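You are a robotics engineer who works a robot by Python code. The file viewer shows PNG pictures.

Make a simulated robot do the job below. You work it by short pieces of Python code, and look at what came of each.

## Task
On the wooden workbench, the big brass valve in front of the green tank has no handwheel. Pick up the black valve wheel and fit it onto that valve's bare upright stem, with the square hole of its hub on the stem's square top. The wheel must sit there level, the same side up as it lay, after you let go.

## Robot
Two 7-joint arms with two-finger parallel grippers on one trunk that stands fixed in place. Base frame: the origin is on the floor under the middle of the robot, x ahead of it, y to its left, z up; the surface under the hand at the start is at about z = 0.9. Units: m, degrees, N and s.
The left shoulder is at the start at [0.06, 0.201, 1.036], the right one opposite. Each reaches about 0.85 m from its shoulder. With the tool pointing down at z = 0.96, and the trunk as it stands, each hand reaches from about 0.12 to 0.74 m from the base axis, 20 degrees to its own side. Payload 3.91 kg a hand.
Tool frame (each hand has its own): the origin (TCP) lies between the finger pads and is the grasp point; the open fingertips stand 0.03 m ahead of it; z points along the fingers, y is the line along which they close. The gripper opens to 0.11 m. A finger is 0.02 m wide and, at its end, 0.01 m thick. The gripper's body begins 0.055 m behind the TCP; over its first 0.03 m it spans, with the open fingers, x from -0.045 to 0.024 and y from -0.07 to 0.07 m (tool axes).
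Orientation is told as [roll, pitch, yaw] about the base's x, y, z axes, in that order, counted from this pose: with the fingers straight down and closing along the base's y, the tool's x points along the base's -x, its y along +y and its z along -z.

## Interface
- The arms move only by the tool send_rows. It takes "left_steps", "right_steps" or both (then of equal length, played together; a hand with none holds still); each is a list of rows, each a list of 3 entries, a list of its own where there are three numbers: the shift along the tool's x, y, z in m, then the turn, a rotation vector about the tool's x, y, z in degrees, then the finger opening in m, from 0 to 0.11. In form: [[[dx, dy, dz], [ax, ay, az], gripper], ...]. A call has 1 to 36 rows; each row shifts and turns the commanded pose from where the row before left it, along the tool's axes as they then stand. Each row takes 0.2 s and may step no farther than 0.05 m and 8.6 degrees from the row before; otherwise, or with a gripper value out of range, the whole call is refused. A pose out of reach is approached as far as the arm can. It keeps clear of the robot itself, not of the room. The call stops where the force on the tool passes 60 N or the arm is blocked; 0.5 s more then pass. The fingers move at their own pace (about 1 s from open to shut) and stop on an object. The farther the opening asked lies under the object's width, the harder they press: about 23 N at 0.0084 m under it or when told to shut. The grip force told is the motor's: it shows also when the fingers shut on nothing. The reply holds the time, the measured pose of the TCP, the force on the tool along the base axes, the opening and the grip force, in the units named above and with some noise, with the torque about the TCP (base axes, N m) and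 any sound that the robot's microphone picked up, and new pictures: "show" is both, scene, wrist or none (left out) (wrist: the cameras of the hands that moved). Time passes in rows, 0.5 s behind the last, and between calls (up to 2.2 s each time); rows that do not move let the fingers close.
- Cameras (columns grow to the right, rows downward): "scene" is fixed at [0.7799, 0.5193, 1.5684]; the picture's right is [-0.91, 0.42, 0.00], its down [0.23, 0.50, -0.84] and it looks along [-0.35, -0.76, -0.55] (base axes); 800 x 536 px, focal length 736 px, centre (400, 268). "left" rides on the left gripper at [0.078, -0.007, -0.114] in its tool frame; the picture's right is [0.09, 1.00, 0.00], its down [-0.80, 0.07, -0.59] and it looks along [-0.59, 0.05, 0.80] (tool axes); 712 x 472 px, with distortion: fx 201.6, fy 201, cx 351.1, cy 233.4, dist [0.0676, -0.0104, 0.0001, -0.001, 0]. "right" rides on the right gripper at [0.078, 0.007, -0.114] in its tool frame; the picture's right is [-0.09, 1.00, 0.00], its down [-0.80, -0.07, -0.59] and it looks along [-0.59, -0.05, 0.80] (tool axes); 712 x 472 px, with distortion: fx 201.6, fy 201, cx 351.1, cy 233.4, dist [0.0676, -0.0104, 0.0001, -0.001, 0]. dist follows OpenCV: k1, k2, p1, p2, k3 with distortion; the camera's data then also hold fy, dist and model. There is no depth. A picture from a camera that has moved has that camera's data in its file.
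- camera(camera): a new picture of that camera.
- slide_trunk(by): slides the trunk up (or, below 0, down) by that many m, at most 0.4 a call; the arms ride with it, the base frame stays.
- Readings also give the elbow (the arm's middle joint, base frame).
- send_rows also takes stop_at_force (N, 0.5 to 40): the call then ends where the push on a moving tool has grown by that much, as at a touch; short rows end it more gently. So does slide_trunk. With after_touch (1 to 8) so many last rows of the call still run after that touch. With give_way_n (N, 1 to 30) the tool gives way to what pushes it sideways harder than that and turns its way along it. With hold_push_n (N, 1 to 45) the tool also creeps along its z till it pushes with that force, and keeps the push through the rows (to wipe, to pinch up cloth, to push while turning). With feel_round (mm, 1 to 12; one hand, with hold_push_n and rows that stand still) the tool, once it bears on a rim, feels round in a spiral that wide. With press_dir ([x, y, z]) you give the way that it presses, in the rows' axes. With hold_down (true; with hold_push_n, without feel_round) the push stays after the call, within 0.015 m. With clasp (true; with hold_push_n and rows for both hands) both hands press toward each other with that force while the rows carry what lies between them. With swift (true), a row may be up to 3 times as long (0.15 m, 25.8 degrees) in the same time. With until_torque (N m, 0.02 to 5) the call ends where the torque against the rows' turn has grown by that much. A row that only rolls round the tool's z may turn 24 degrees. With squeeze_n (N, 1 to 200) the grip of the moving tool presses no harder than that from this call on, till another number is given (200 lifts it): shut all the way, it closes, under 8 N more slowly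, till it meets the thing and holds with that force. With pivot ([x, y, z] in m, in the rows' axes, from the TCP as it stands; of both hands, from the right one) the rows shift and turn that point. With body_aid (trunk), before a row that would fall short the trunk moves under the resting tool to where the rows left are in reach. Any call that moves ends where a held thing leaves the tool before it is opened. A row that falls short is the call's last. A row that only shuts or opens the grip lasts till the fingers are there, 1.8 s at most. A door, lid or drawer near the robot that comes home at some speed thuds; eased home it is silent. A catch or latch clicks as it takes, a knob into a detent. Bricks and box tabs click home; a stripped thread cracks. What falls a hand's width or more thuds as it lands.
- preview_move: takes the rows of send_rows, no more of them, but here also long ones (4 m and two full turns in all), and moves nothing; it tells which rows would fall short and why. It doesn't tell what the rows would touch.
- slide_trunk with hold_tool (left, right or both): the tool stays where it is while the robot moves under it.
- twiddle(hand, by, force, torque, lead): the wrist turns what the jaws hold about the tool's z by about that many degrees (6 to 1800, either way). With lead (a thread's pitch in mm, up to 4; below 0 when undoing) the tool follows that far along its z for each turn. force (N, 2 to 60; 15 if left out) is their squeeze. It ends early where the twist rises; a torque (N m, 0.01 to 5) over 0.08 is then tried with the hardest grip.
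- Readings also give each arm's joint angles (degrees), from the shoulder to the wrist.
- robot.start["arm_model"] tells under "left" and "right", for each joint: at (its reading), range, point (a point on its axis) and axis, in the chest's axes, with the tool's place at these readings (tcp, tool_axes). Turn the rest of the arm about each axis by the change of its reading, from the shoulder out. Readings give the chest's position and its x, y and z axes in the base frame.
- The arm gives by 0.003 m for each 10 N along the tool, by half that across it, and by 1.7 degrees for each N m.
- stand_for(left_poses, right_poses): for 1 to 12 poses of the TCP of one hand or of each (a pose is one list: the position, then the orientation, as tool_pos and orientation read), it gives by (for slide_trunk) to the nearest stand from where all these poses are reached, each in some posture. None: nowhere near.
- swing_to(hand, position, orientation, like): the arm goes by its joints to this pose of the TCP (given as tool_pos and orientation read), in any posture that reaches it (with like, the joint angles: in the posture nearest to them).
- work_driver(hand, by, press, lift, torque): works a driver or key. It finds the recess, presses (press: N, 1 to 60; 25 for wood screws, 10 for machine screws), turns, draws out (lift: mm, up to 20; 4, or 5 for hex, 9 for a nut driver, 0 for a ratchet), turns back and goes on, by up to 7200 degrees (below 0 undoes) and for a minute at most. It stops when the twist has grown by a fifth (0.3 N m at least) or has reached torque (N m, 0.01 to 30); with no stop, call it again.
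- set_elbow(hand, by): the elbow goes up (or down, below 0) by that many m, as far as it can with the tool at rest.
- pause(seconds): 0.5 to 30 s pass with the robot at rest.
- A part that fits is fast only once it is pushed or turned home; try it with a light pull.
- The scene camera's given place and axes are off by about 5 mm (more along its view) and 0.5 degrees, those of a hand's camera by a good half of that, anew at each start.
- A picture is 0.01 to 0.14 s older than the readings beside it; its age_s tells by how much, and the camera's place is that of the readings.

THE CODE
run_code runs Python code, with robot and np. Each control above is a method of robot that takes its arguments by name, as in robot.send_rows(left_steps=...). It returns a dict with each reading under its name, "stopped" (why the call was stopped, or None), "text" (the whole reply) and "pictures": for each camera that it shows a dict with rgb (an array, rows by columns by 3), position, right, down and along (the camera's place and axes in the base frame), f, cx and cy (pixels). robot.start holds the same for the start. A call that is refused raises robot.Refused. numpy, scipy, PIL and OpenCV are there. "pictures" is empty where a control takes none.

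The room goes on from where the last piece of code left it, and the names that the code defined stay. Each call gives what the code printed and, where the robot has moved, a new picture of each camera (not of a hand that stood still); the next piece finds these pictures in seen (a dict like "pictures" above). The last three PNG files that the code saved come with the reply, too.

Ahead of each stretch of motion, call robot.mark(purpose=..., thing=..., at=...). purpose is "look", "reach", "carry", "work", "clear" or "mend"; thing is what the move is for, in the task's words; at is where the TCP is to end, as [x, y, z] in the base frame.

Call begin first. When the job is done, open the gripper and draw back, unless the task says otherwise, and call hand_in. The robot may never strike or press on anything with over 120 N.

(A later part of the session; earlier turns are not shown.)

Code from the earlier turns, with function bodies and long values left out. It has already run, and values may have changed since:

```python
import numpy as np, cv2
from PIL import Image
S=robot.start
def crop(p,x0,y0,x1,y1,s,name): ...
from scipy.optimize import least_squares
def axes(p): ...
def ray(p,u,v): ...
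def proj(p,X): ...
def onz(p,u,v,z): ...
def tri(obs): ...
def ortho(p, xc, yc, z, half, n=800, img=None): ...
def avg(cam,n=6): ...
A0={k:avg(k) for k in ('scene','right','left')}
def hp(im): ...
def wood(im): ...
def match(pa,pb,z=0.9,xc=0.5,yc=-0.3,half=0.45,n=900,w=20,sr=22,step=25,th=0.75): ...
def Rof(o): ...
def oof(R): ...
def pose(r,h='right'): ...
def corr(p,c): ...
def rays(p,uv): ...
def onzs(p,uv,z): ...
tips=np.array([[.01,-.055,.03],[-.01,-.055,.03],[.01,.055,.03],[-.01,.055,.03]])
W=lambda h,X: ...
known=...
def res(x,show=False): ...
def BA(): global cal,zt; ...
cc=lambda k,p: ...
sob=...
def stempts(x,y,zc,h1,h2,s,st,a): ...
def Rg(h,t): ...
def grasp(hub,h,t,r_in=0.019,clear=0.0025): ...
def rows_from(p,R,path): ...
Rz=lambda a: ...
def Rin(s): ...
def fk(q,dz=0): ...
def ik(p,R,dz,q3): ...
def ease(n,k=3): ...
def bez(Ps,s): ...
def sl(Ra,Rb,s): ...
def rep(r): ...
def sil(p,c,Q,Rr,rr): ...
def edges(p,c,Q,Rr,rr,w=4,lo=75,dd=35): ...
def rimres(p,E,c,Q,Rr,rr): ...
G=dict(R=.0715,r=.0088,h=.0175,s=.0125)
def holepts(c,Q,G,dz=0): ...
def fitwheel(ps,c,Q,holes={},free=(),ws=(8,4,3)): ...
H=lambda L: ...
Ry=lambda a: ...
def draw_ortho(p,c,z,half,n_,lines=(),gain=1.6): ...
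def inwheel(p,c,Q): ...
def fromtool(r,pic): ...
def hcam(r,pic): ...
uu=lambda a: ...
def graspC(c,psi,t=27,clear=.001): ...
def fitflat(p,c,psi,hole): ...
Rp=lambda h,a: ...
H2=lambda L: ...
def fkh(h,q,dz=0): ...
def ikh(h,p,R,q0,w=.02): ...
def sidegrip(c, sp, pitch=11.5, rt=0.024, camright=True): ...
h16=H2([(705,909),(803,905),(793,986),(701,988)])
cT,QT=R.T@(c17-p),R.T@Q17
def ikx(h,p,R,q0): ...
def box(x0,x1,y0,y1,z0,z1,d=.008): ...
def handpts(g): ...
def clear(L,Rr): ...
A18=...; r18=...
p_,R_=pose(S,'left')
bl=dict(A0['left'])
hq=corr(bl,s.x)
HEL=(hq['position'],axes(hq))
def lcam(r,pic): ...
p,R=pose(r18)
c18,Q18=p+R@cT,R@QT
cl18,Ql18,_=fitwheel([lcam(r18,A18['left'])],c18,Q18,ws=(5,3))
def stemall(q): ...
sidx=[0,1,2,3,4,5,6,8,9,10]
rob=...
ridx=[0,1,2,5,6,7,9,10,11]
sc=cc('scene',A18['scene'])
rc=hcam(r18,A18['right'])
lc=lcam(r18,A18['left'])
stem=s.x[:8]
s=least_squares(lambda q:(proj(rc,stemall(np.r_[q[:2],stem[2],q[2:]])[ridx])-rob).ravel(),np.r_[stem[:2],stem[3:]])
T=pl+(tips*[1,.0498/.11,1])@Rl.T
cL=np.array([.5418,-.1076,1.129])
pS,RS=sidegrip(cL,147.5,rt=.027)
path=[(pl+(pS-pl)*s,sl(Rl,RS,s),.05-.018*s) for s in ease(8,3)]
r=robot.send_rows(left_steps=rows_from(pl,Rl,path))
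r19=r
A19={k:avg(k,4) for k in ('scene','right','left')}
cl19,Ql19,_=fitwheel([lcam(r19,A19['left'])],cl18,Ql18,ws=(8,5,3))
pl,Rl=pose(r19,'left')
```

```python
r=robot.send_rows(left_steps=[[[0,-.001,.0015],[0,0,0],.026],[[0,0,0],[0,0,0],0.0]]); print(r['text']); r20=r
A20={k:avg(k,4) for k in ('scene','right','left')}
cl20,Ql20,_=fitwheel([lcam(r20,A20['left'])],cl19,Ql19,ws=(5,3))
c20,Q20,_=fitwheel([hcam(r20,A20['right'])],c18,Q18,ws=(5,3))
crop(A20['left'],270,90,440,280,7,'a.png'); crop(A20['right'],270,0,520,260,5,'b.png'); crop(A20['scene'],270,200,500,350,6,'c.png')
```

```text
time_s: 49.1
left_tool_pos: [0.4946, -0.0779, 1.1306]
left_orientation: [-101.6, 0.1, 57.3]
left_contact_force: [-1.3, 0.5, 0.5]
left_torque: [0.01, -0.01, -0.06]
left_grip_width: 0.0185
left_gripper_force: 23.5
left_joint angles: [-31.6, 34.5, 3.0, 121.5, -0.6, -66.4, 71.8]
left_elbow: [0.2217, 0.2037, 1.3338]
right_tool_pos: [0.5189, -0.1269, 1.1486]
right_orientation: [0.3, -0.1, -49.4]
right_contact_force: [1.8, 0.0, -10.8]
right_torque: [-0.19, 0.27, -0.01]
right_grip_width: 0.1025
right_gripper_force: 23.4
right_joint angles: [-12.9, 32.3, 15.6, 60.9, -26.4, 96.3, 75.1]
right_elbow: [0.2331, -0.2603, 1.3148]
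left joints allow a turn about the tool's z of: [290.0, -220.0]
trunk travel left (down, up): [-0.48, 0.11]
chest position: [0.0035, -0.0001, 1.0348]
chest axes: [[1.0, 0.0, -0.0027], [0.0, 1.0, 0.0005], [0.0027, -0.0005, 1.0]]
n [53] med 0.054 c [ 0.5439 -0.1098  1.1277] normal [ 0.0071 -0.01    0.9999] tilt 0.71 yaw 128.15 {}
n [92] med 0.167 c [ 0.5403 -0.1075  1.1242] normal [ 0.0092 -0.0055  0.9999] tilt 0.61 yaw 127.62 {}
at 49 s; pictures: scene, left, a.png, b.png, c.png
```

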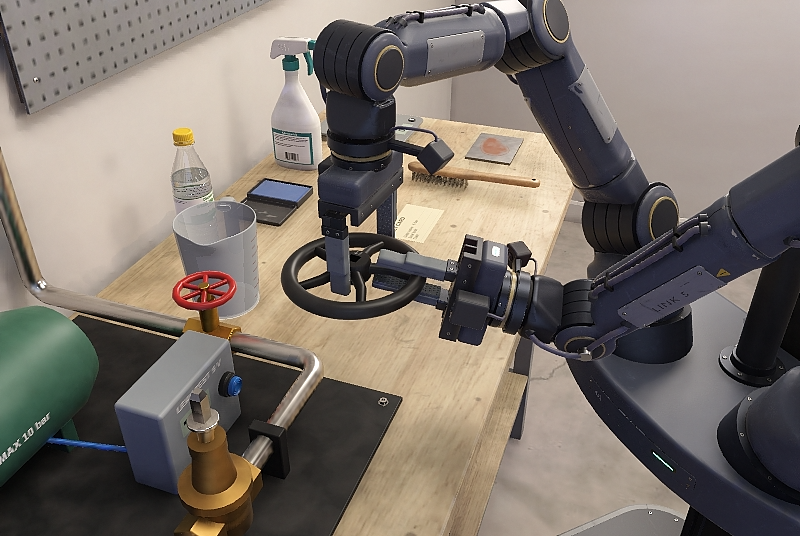

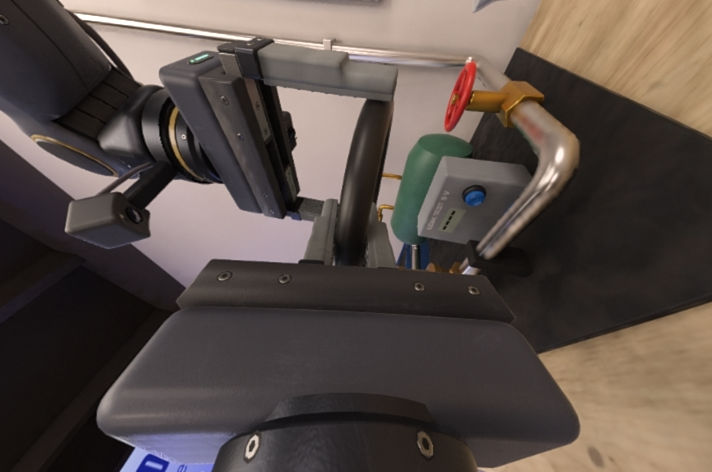

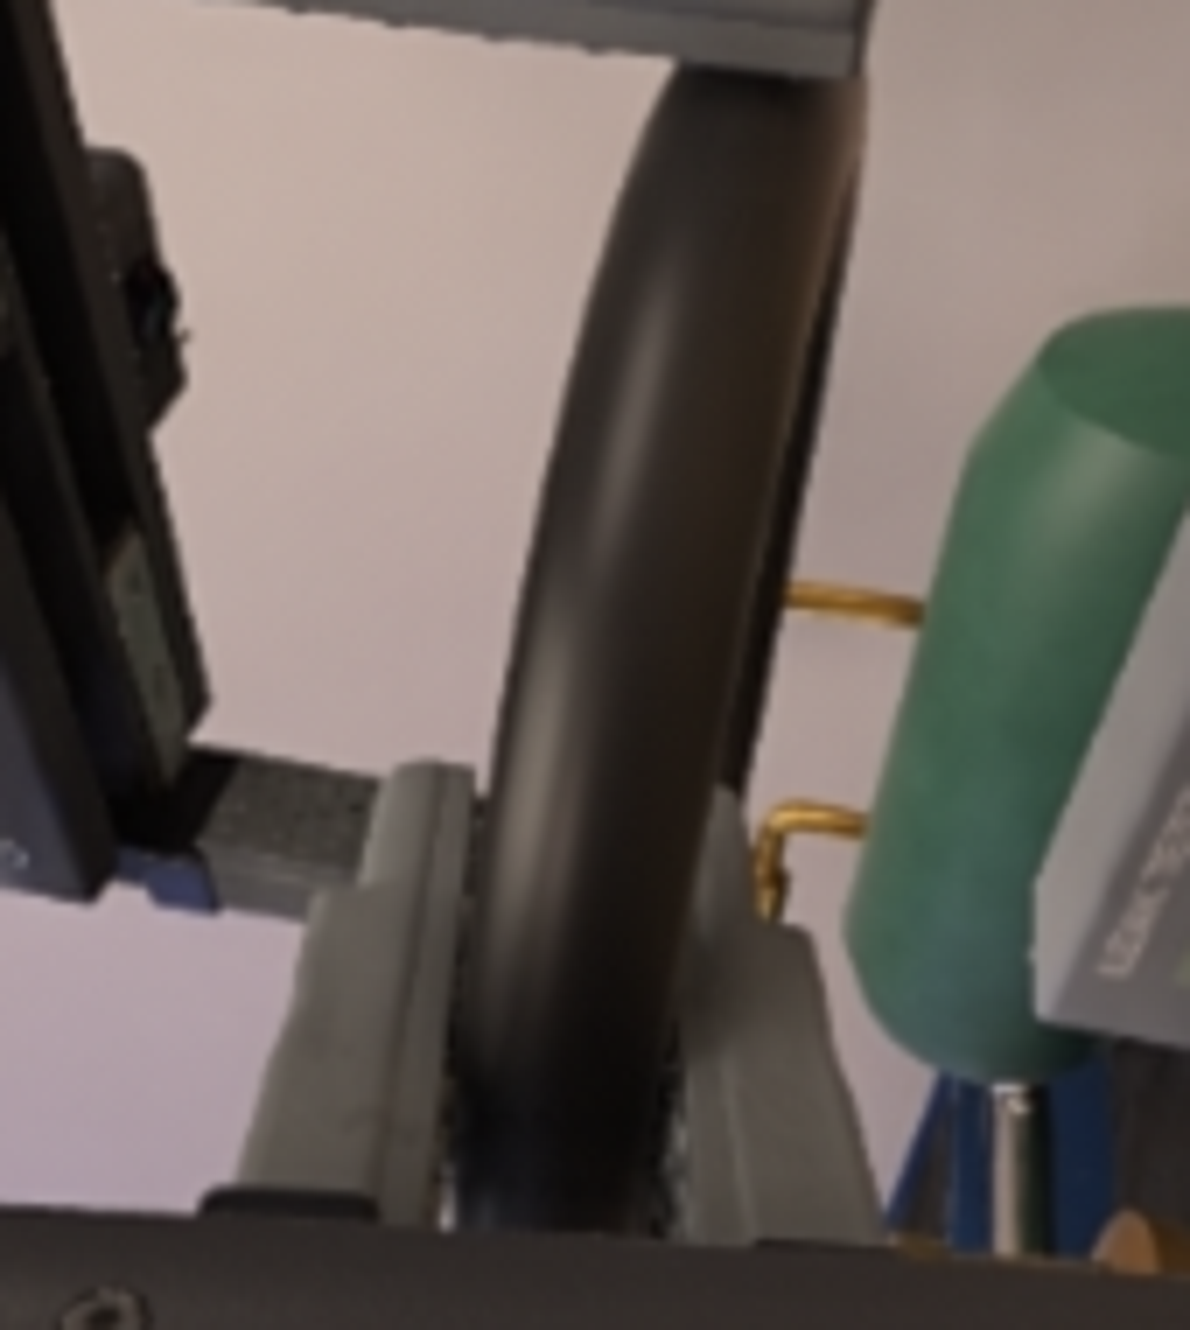

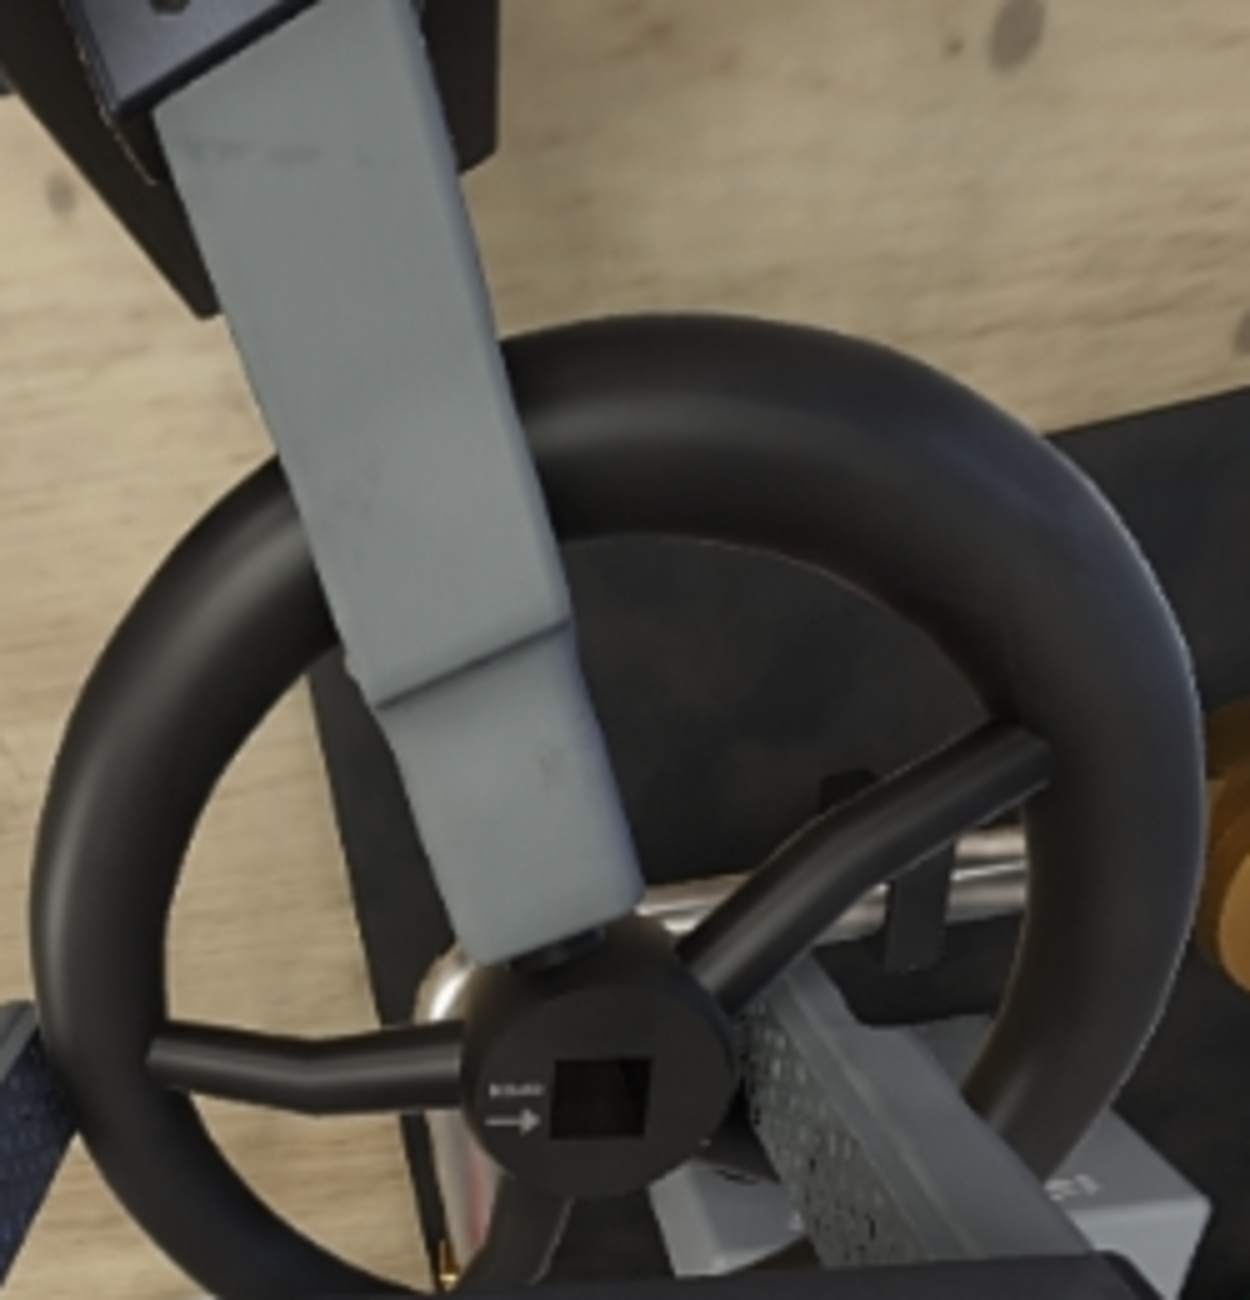

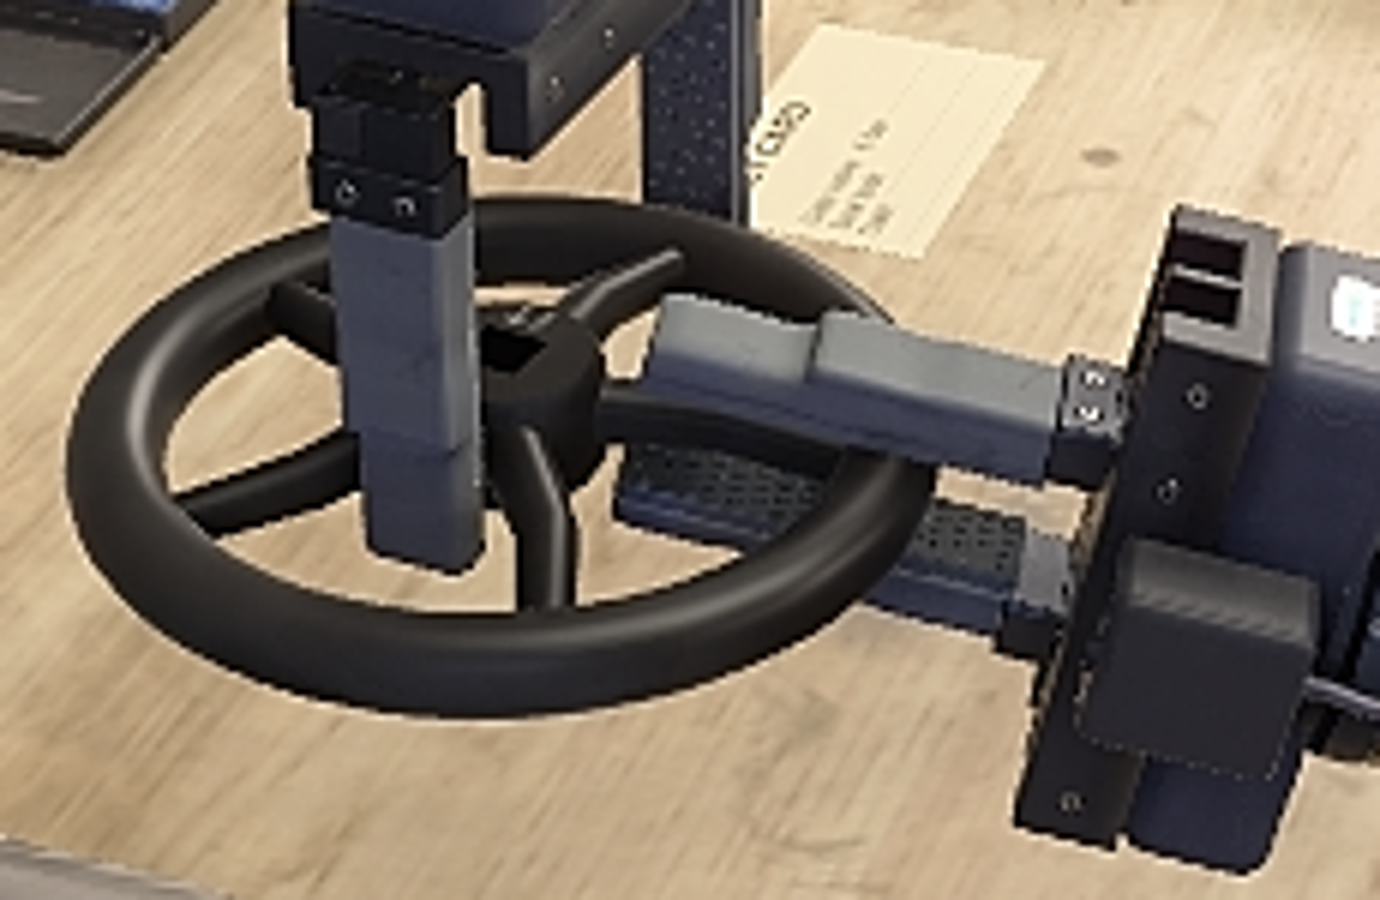

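```python
p,R=pose(r20)
robot.mark(purpose='clear',thing='black valve wheel',at=(p+[0,0,.055]).tolist())
r=robot.send_rows(right_steps=[[[0,0,0],[0,0,0],.11]]); print(r['text'])
if r['left_contact_force'][2]<-9 and abs(r['right_contact_force'][2])<2.5:
    r=robot.send_rows(right_steps=rows_from(p,R,[(p+np.array([0,0,.055])*s,R,.11) for s in ease(6,3)])); print(r['text'])
r21=r
A21={k:avg(k,4) for k in ('scene','right','left')}
cl21,Ql21,_=fitwheel([lcam(r21,A21['left'])],cl19,Ql19,ws=(8,5,3))
c21,Q21,_=fitwheel([hcam(r21,A21['right'])],c18,Q18,ws=(8,5,3))
cs21,Qs21,_=fitwheel([cc('scene',A21['scene'])],c18,Q18,ws=(8,5,3))
crop(A21['left'],270,60,440,280,6,'a.png'); crop(A21['right'],270,80,500,280,6,'b.png'); crop(A21['scene'],270,200,500,350,6,'c.png')
```

```text
time_s: 50.0
left_tool_pos: [0.495, -0.0769, 1.1277]
left_orientation: [-100.2, -0.1, 57.3]
left_contact_force: [-0.5, 0.5, -5.6]
left_mean force: [-0.66, 0.26, -2.93]
left_torque: [0.36, 0.53, -0.01]
left_grip_width: 0.0186
left_gripper_force: 23.0
left_joint angles: [-31.7, 34.1, 2.9, 121.7, 0.0, -65.0, 71.6]
left_elbow: [0.2214, 0.2086, 1.3308]
right_tool_pos: [0.5185, -0.1262, 1.1493]
right_orientation: [0.3, 0.0, -49.4]
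right_contact_force: [0.2, -0.6, 0.5]
right_mean force: [0.17, 0.18, -5.32]
right_torque: [0.02, -0.03, 0.03]
right_grip_width: 0.1099
right_gripper_force: 0.0
right_joint angles: [-13.0, 32.3, 15.6, 60.8, -26.3, 96.4, 75.1]
right_elbow: [0.2373, -0.2599, 1.3187]
right joints allow a turn about the tool's z of: [100.0, -260.0]
trunk travel left (down, up): [-0.48, 0.11]
chest position: [0.0034, -0.0001, 1.0348]
chest axes: [[1.0, 0.0, -0.0027], [0.0, 1.0, 0.0005], [0.0027, -0.0005, 1.0]]
n [19] med 0.021 c [ 0.5294 -0.0937  1.124 ] normal [-0.0182 -0.0176  0.9997] tilt 1.45 yaw 127.5 {}
n [99] med 0.154 c [ 0.54   -0.107   1.1169] normal [ 0.0578 -0.0334  0.9978] tilt 3.83 yaw 128.89 {}
n [133] med 0.111 c [ 0.5406 -0.1056  1.1194] normal [ 0.051  -0.0407  0.9979] tilt 3.74 yaw 131.93 {}
at 50 s; pictures: scene, right, left, a.png, b.png, c.png
```

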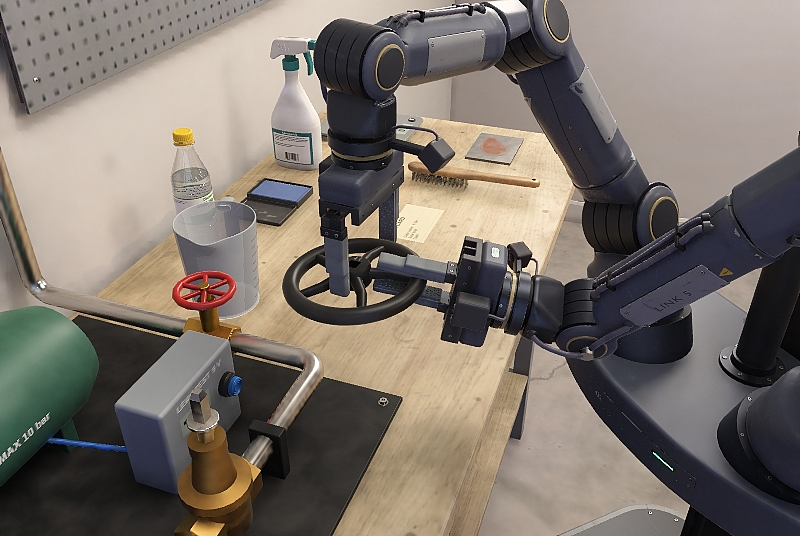

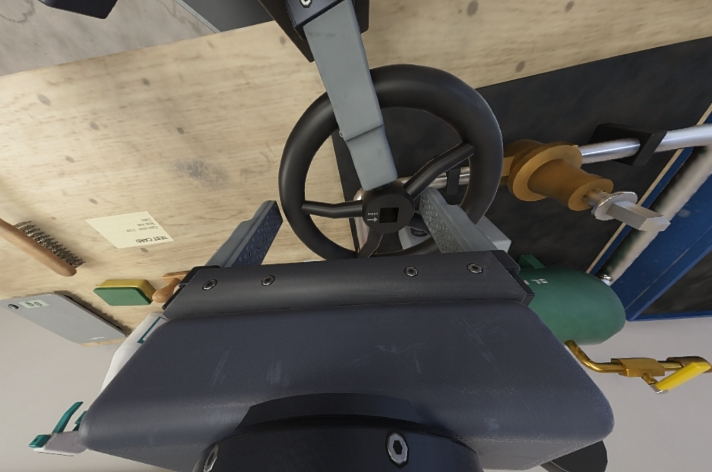

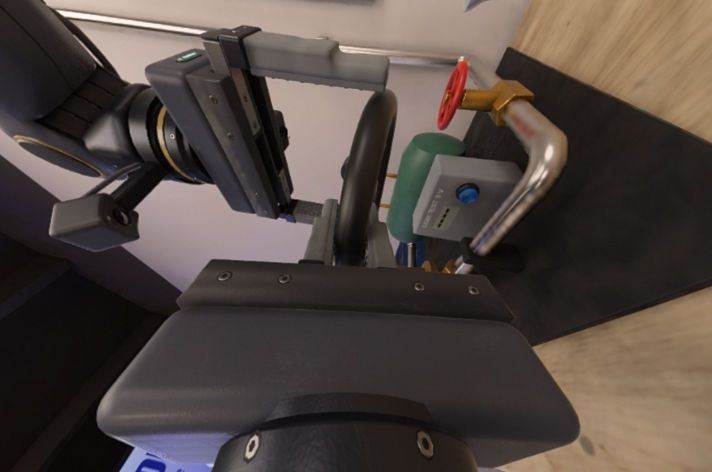

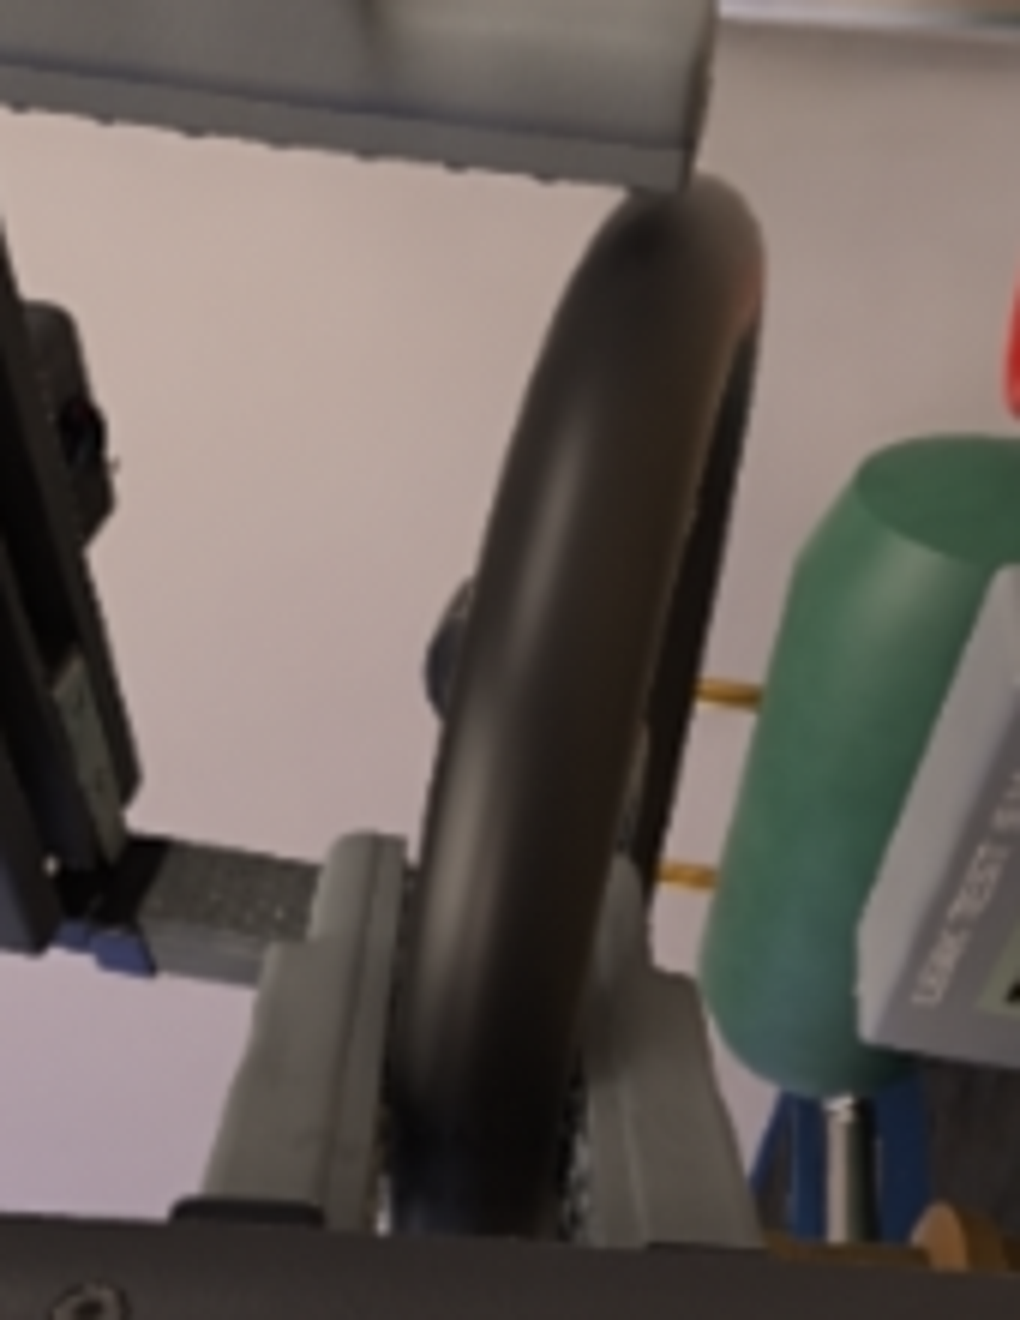

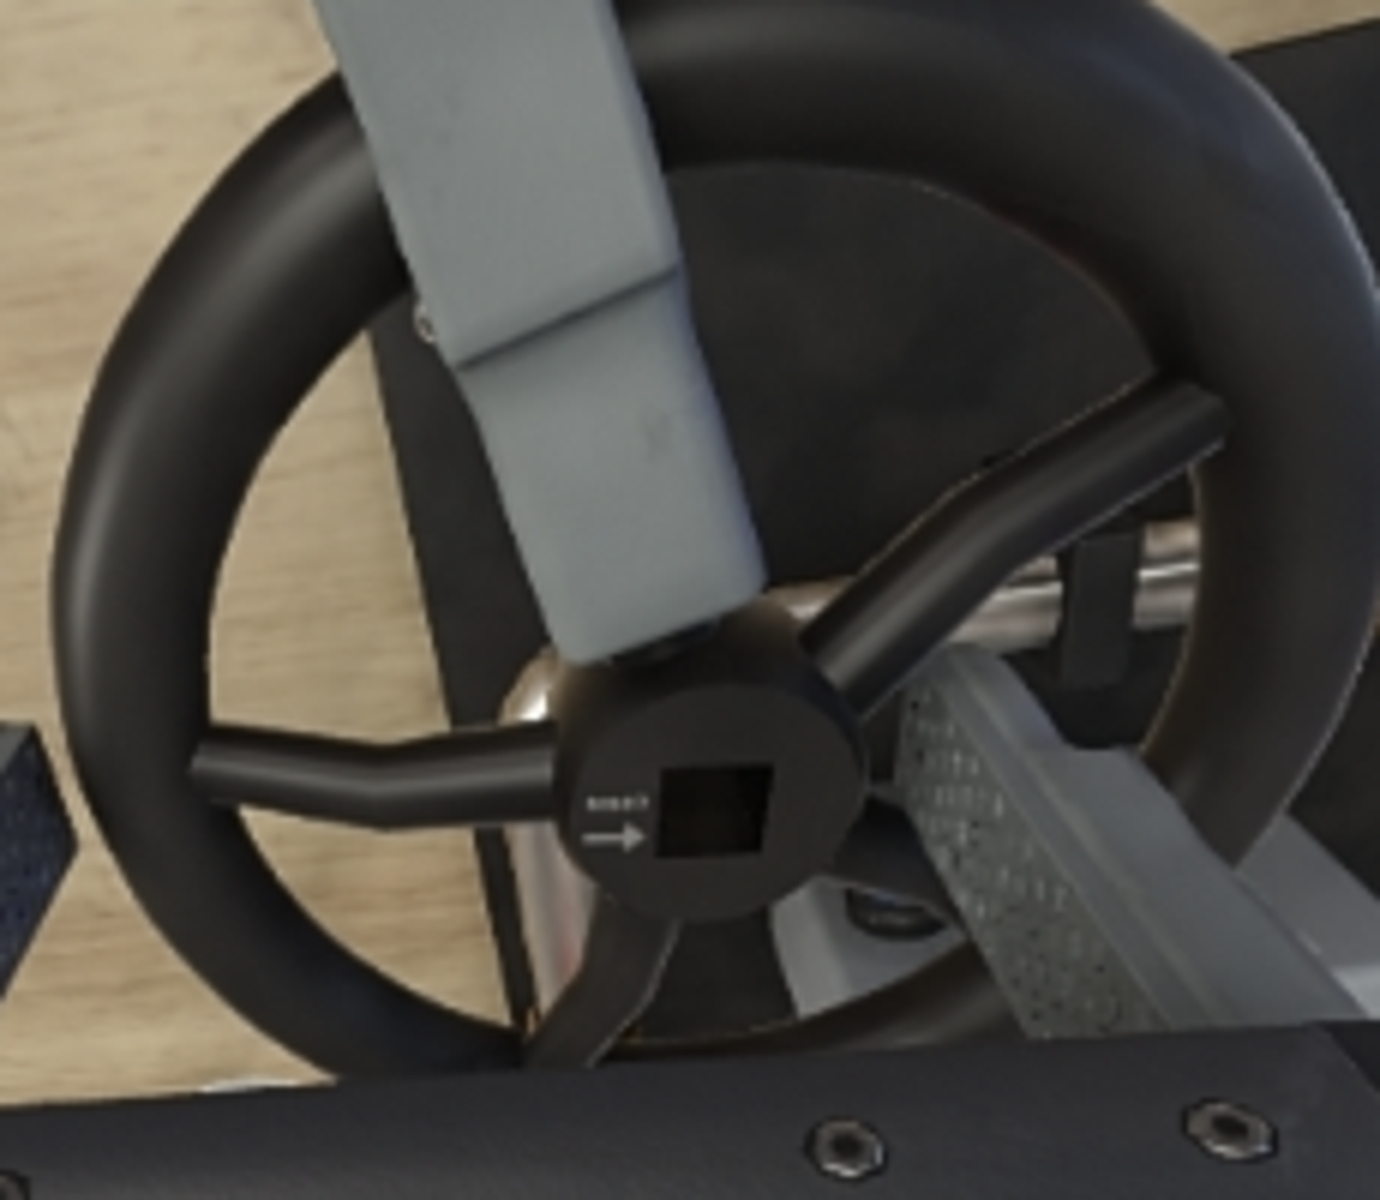

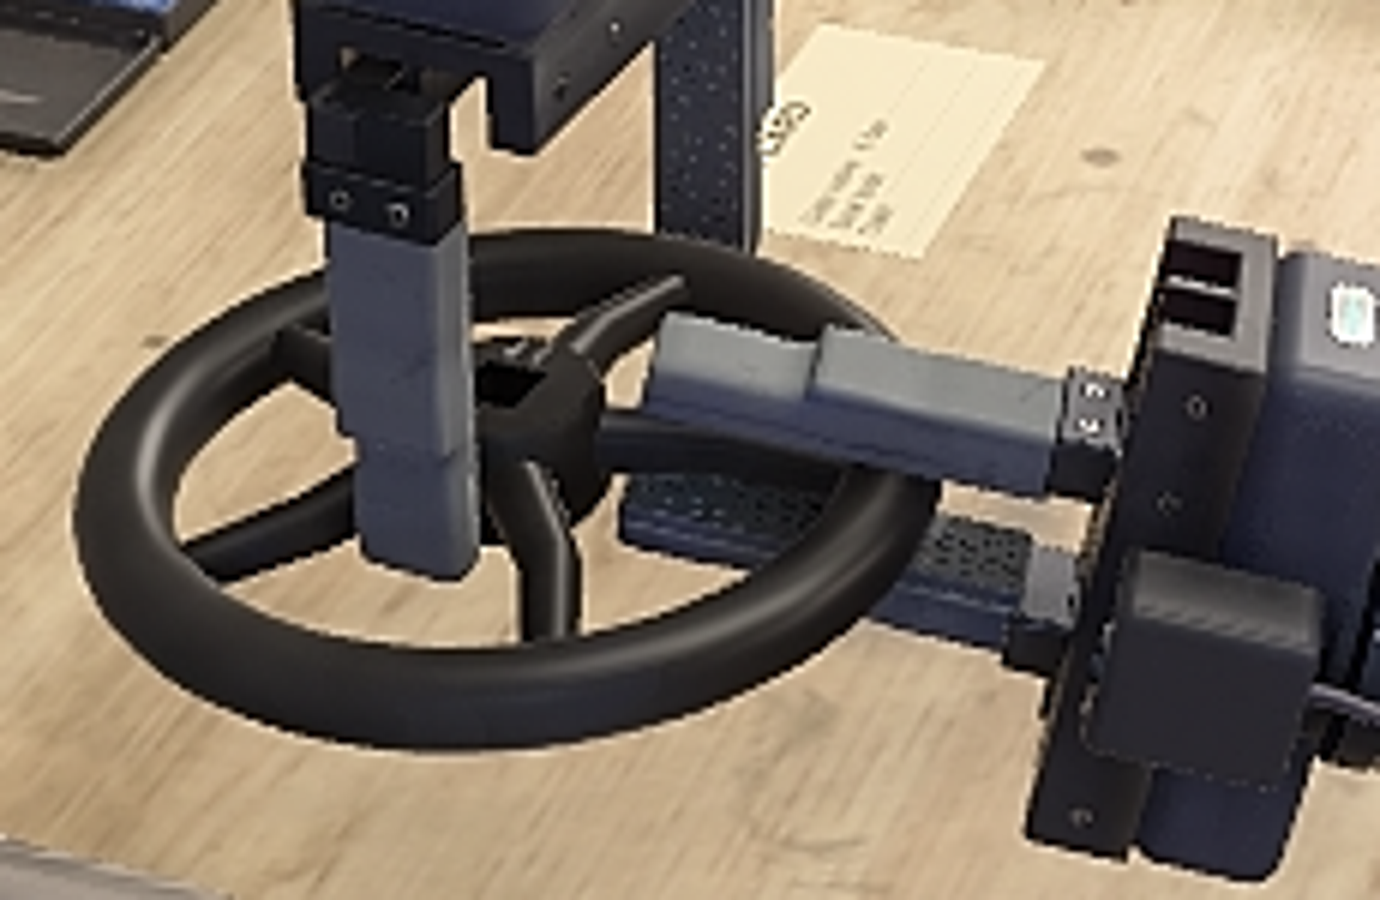

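```python
p,R=pose(r21)
robot.mark(purpose='clear',thing='black valve wheel',at=(p+[0,0,.085]).tolist())
r=robot.send_rows(right_steps=rows_from(p,R,[(p+np.array([0,0,.085])*s,R,.11) for s in ease(7,3)])); print(r['text']); r22=r
A22={k:avg(k,5) for k in ('scene','right','left')}
c22,Q22,_=fitwheel([hcam(r22,A22['right'])],c21,Q21,ws=(6,4,3))
cs22,Qs22,_=fitwheel([cc('scene',A22['scene'])],c21,Q21,ws=(6,4,3))
crop(A22['right'],525,115,615,175,16,'a.png'); crop(A22['right'],300,90,450,230,8,'b.png'); crop(A22['scene'],320,240,390,300,16,'c.png')
```

```text
time_s: 51.8
left_tool_pos: [0.4956, -0.0764, 1.1286]
left_orientation: [-100.4, 0.0, 57.2]
left_contact_force: [0.1, 0.1, -6.4]
left_torque: [0.32, 0.52, 0.0]
left_grip_width: 0.0186
left_gripper_force: 22.9
left_joint angles: [-31.7, 34.0, 2.9, 121.6, 0.0, -65.0, 71.5]
left_elbow: [0.2214, 0.2086, 1.3308]
right_tool_pos: [0.5197, -0.1253, 1.2352]
right_orientation: [0.3, 0.0, -49.4]
right_contact_force: [0.2, -0.1, -0.3]
right_torque: [0.03, -0.01, 0.01]
right_grip_width: 0.1099
right_gripper_force: 0.1
right_joint angles: [-18.5, 37.0, 16.6, 38.0, -29.6, 114.3, 71.6]
right_elbow: [0.254, -0.2334, 1.3117]
right joints allow a turn about the tool's z of: [110.0, -240.0]
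trunk travel left (down, up): [-0.48, 0.11]
chest position: [0.0031, 0.0003, 1.0358]
chest axes: [[1.0, 0.0, -0.0027], [0.0, 1.0, 0.0004], [0.0027, -0.0004, 1.0]]
n [113] med 0.147 c [ 0.5409 -0.1068  1.1187] normal [ 0.0512 -0.0329  0.9981] tilt 3.49 yaw 128.15 {}
n [148] med 0.132 c [ 0.5408 -0.106   1.1208] normal [ 0.0462 -0.0374  0.9982] tilt 3.41 yaw 128.01 {}
at 52 s; pictures: scene, right, a.png, b.png, c.png
```

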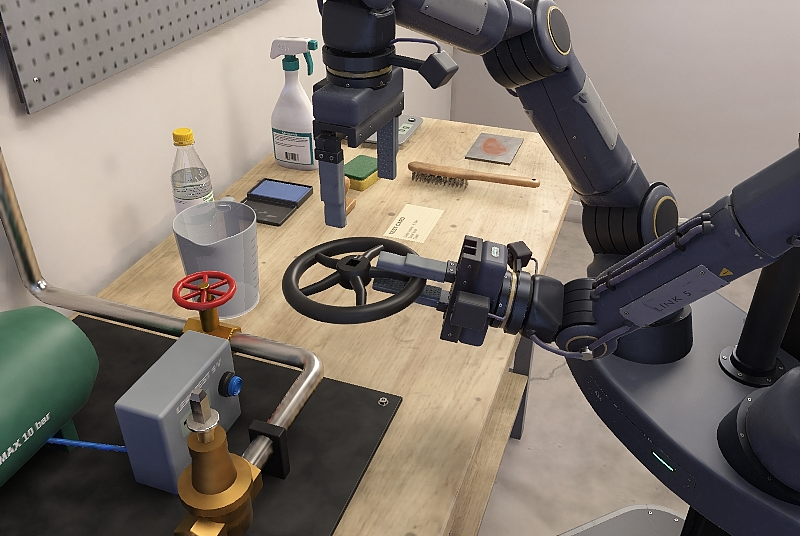

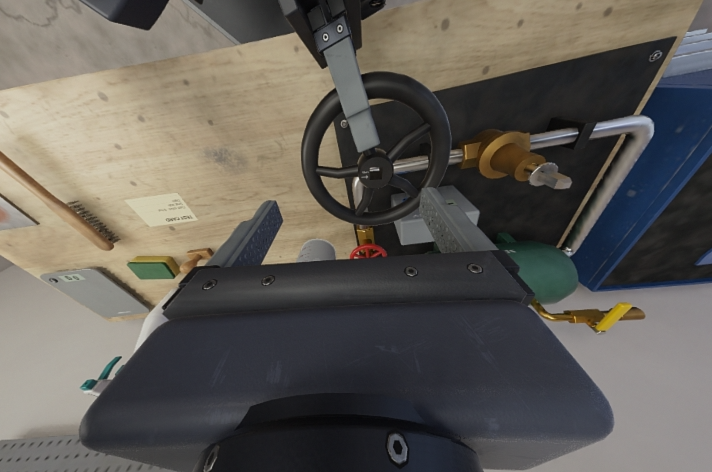

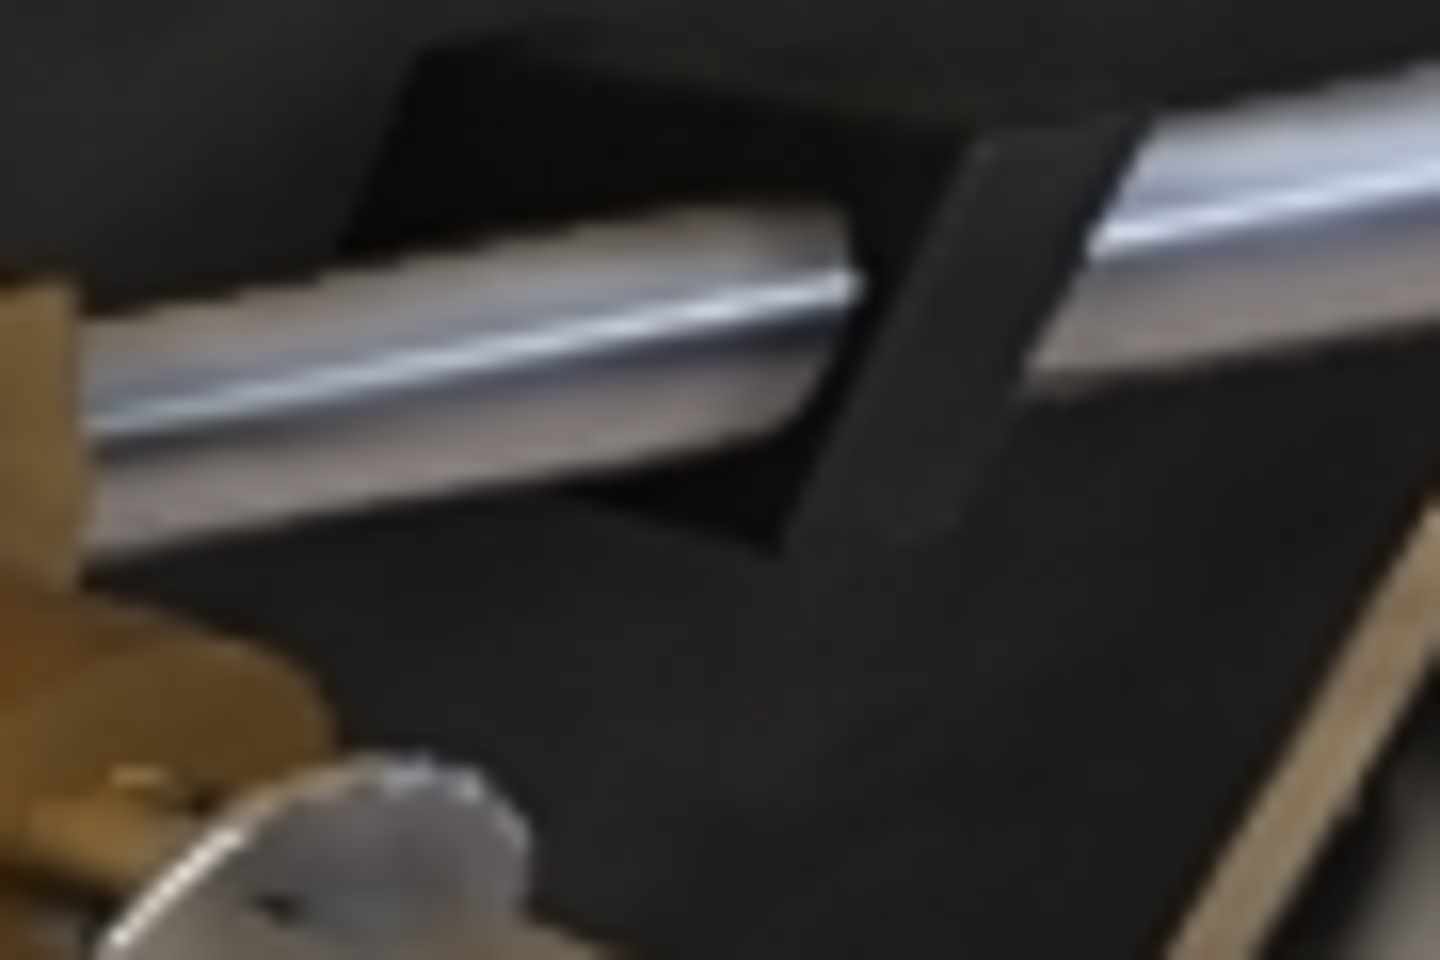

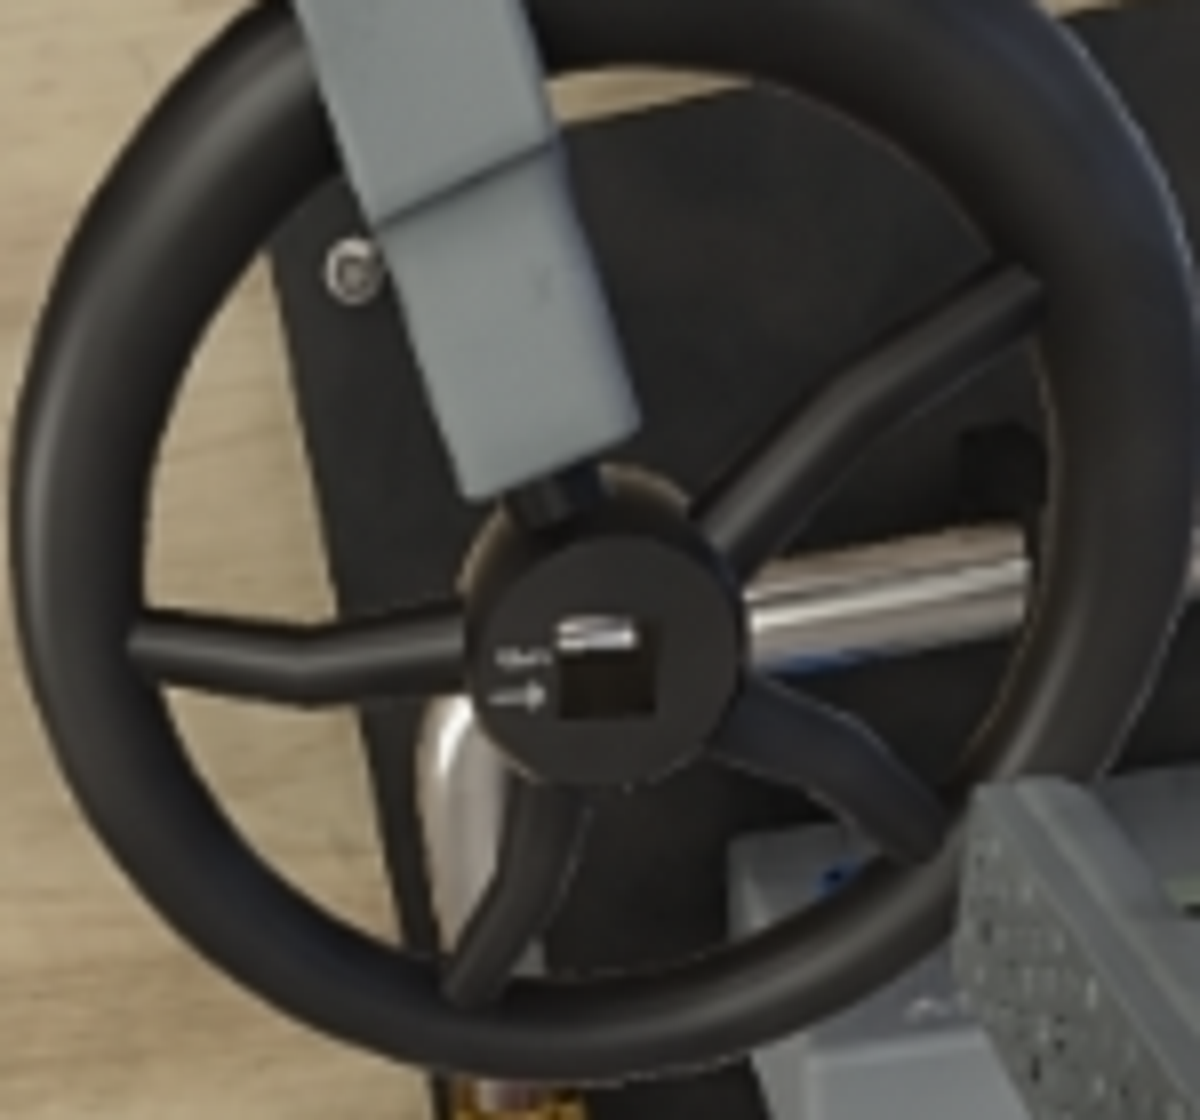

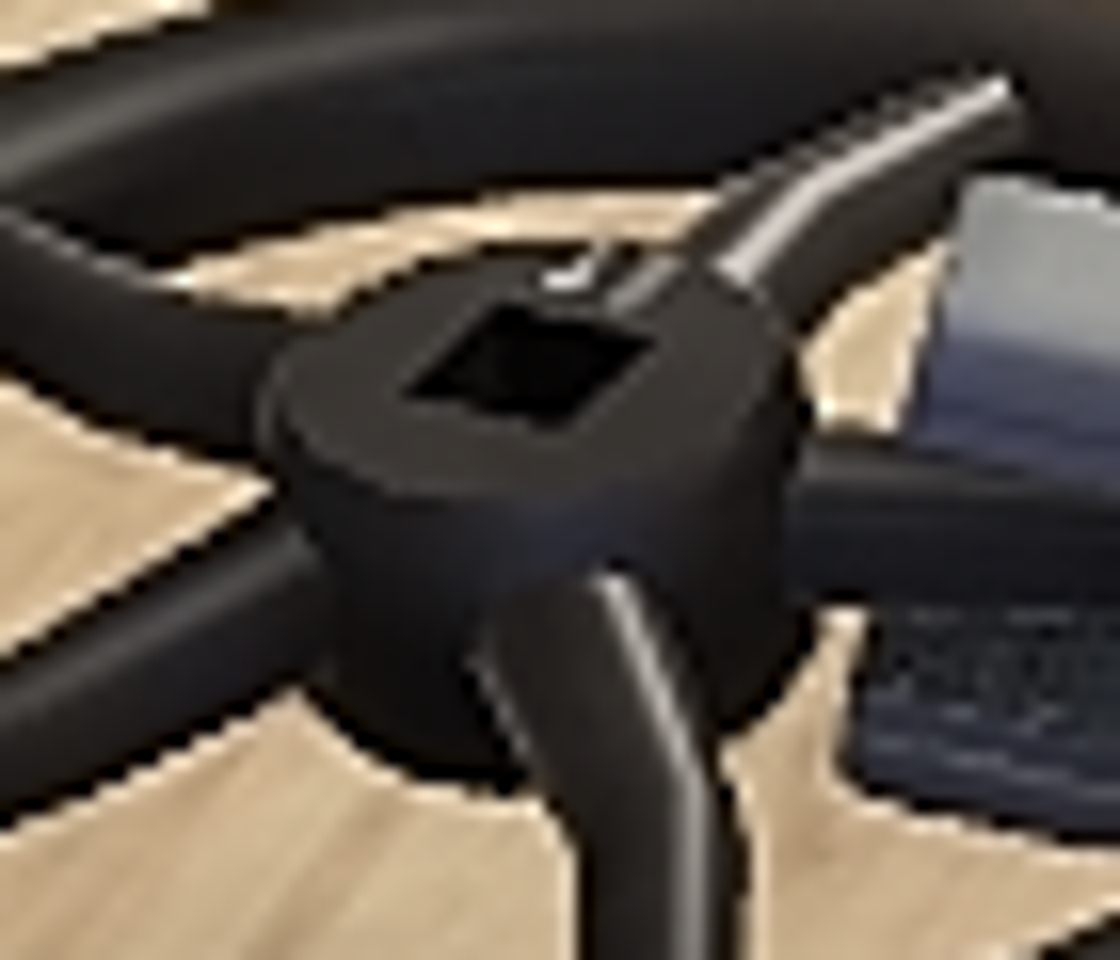

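```python
h21=np.array([(662,769),(775,764),(765,853),(655,858)])/6+[270,80]
c21,Q21,_=fitwheel([hcam(r21,A21['right'])],c21,Q21,{0:h21},ws=(3,))
h22=np.array([(557,620),(659,614),(656,715),(558,719)])/8+[300,90]
c22,Q22,_=fitwheel([hcam(r22,A22['right'])],c22,Q22,{0:h22},ws=(3,))
def overlay(p,x0,y0,x1,y1,s,name,polys=(),gain=1.0,gamma=1.0):
    im=np.array(Image.fromarray(p['rgb']).crop((x0,y0,x1,y1)).resize(((x1-x0)*s,(y1-y0)*s),Image.BICUBIC)).astype(float)
    im=(255*(im*gain/255).clip(0,1)**gamma).astype(np.uint8).copy()
    for X,col in polys:
        cv2.polylines(im,[((proj(p,X)-[x0,y0])*s*16).round().astype(np.int32)],True,col,1,cv2.LINE_AA,4)
    Image.fromarray(im).save(name)
Z=stemall(stem)
overlay(hcam(r22,A22['right']),520,155,585,200,22,'a.png')
print((proj(hcam(r22,A22['right']),Z)-[520,155])*22)
overlay(cc('scene',A22['scene']),178,380,228,445,16,'b.png',[(Z[i:i+4],(0,255,0)) for i in (0,4,8)])
```

```text
n [99] med 0.146 c [ 0.54   -0.107   1.1169] normal [ 0.0564 -0.0333  0.9979] tilt 3.76 yaw 128.92 {}
n [113] med 0.13 c [ 0.5409 -0.1069  1.1185] normal [ 0.0476 -0.0318  0.9984] tilt 3.28 yaw 128.37 {}
[[1061.6809  743.3253]
 [1126.8893  616.242 ]
 [ 965.0089  641.499 ]
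 [ 903.0477  767.4261]
 [ 974.3672  719.953 ]
 [1075.6382  517.3125]
 [ 819.7752  558.1944]
 [ 726.565   757.9232]
 [ 585.2722  538.5471]
 [ 668.2087  347.9763]
 [ 437.3043  386.7875]
 [ 361.061   574.8247]]
at 52 s; pictures: a.png, b.png
```

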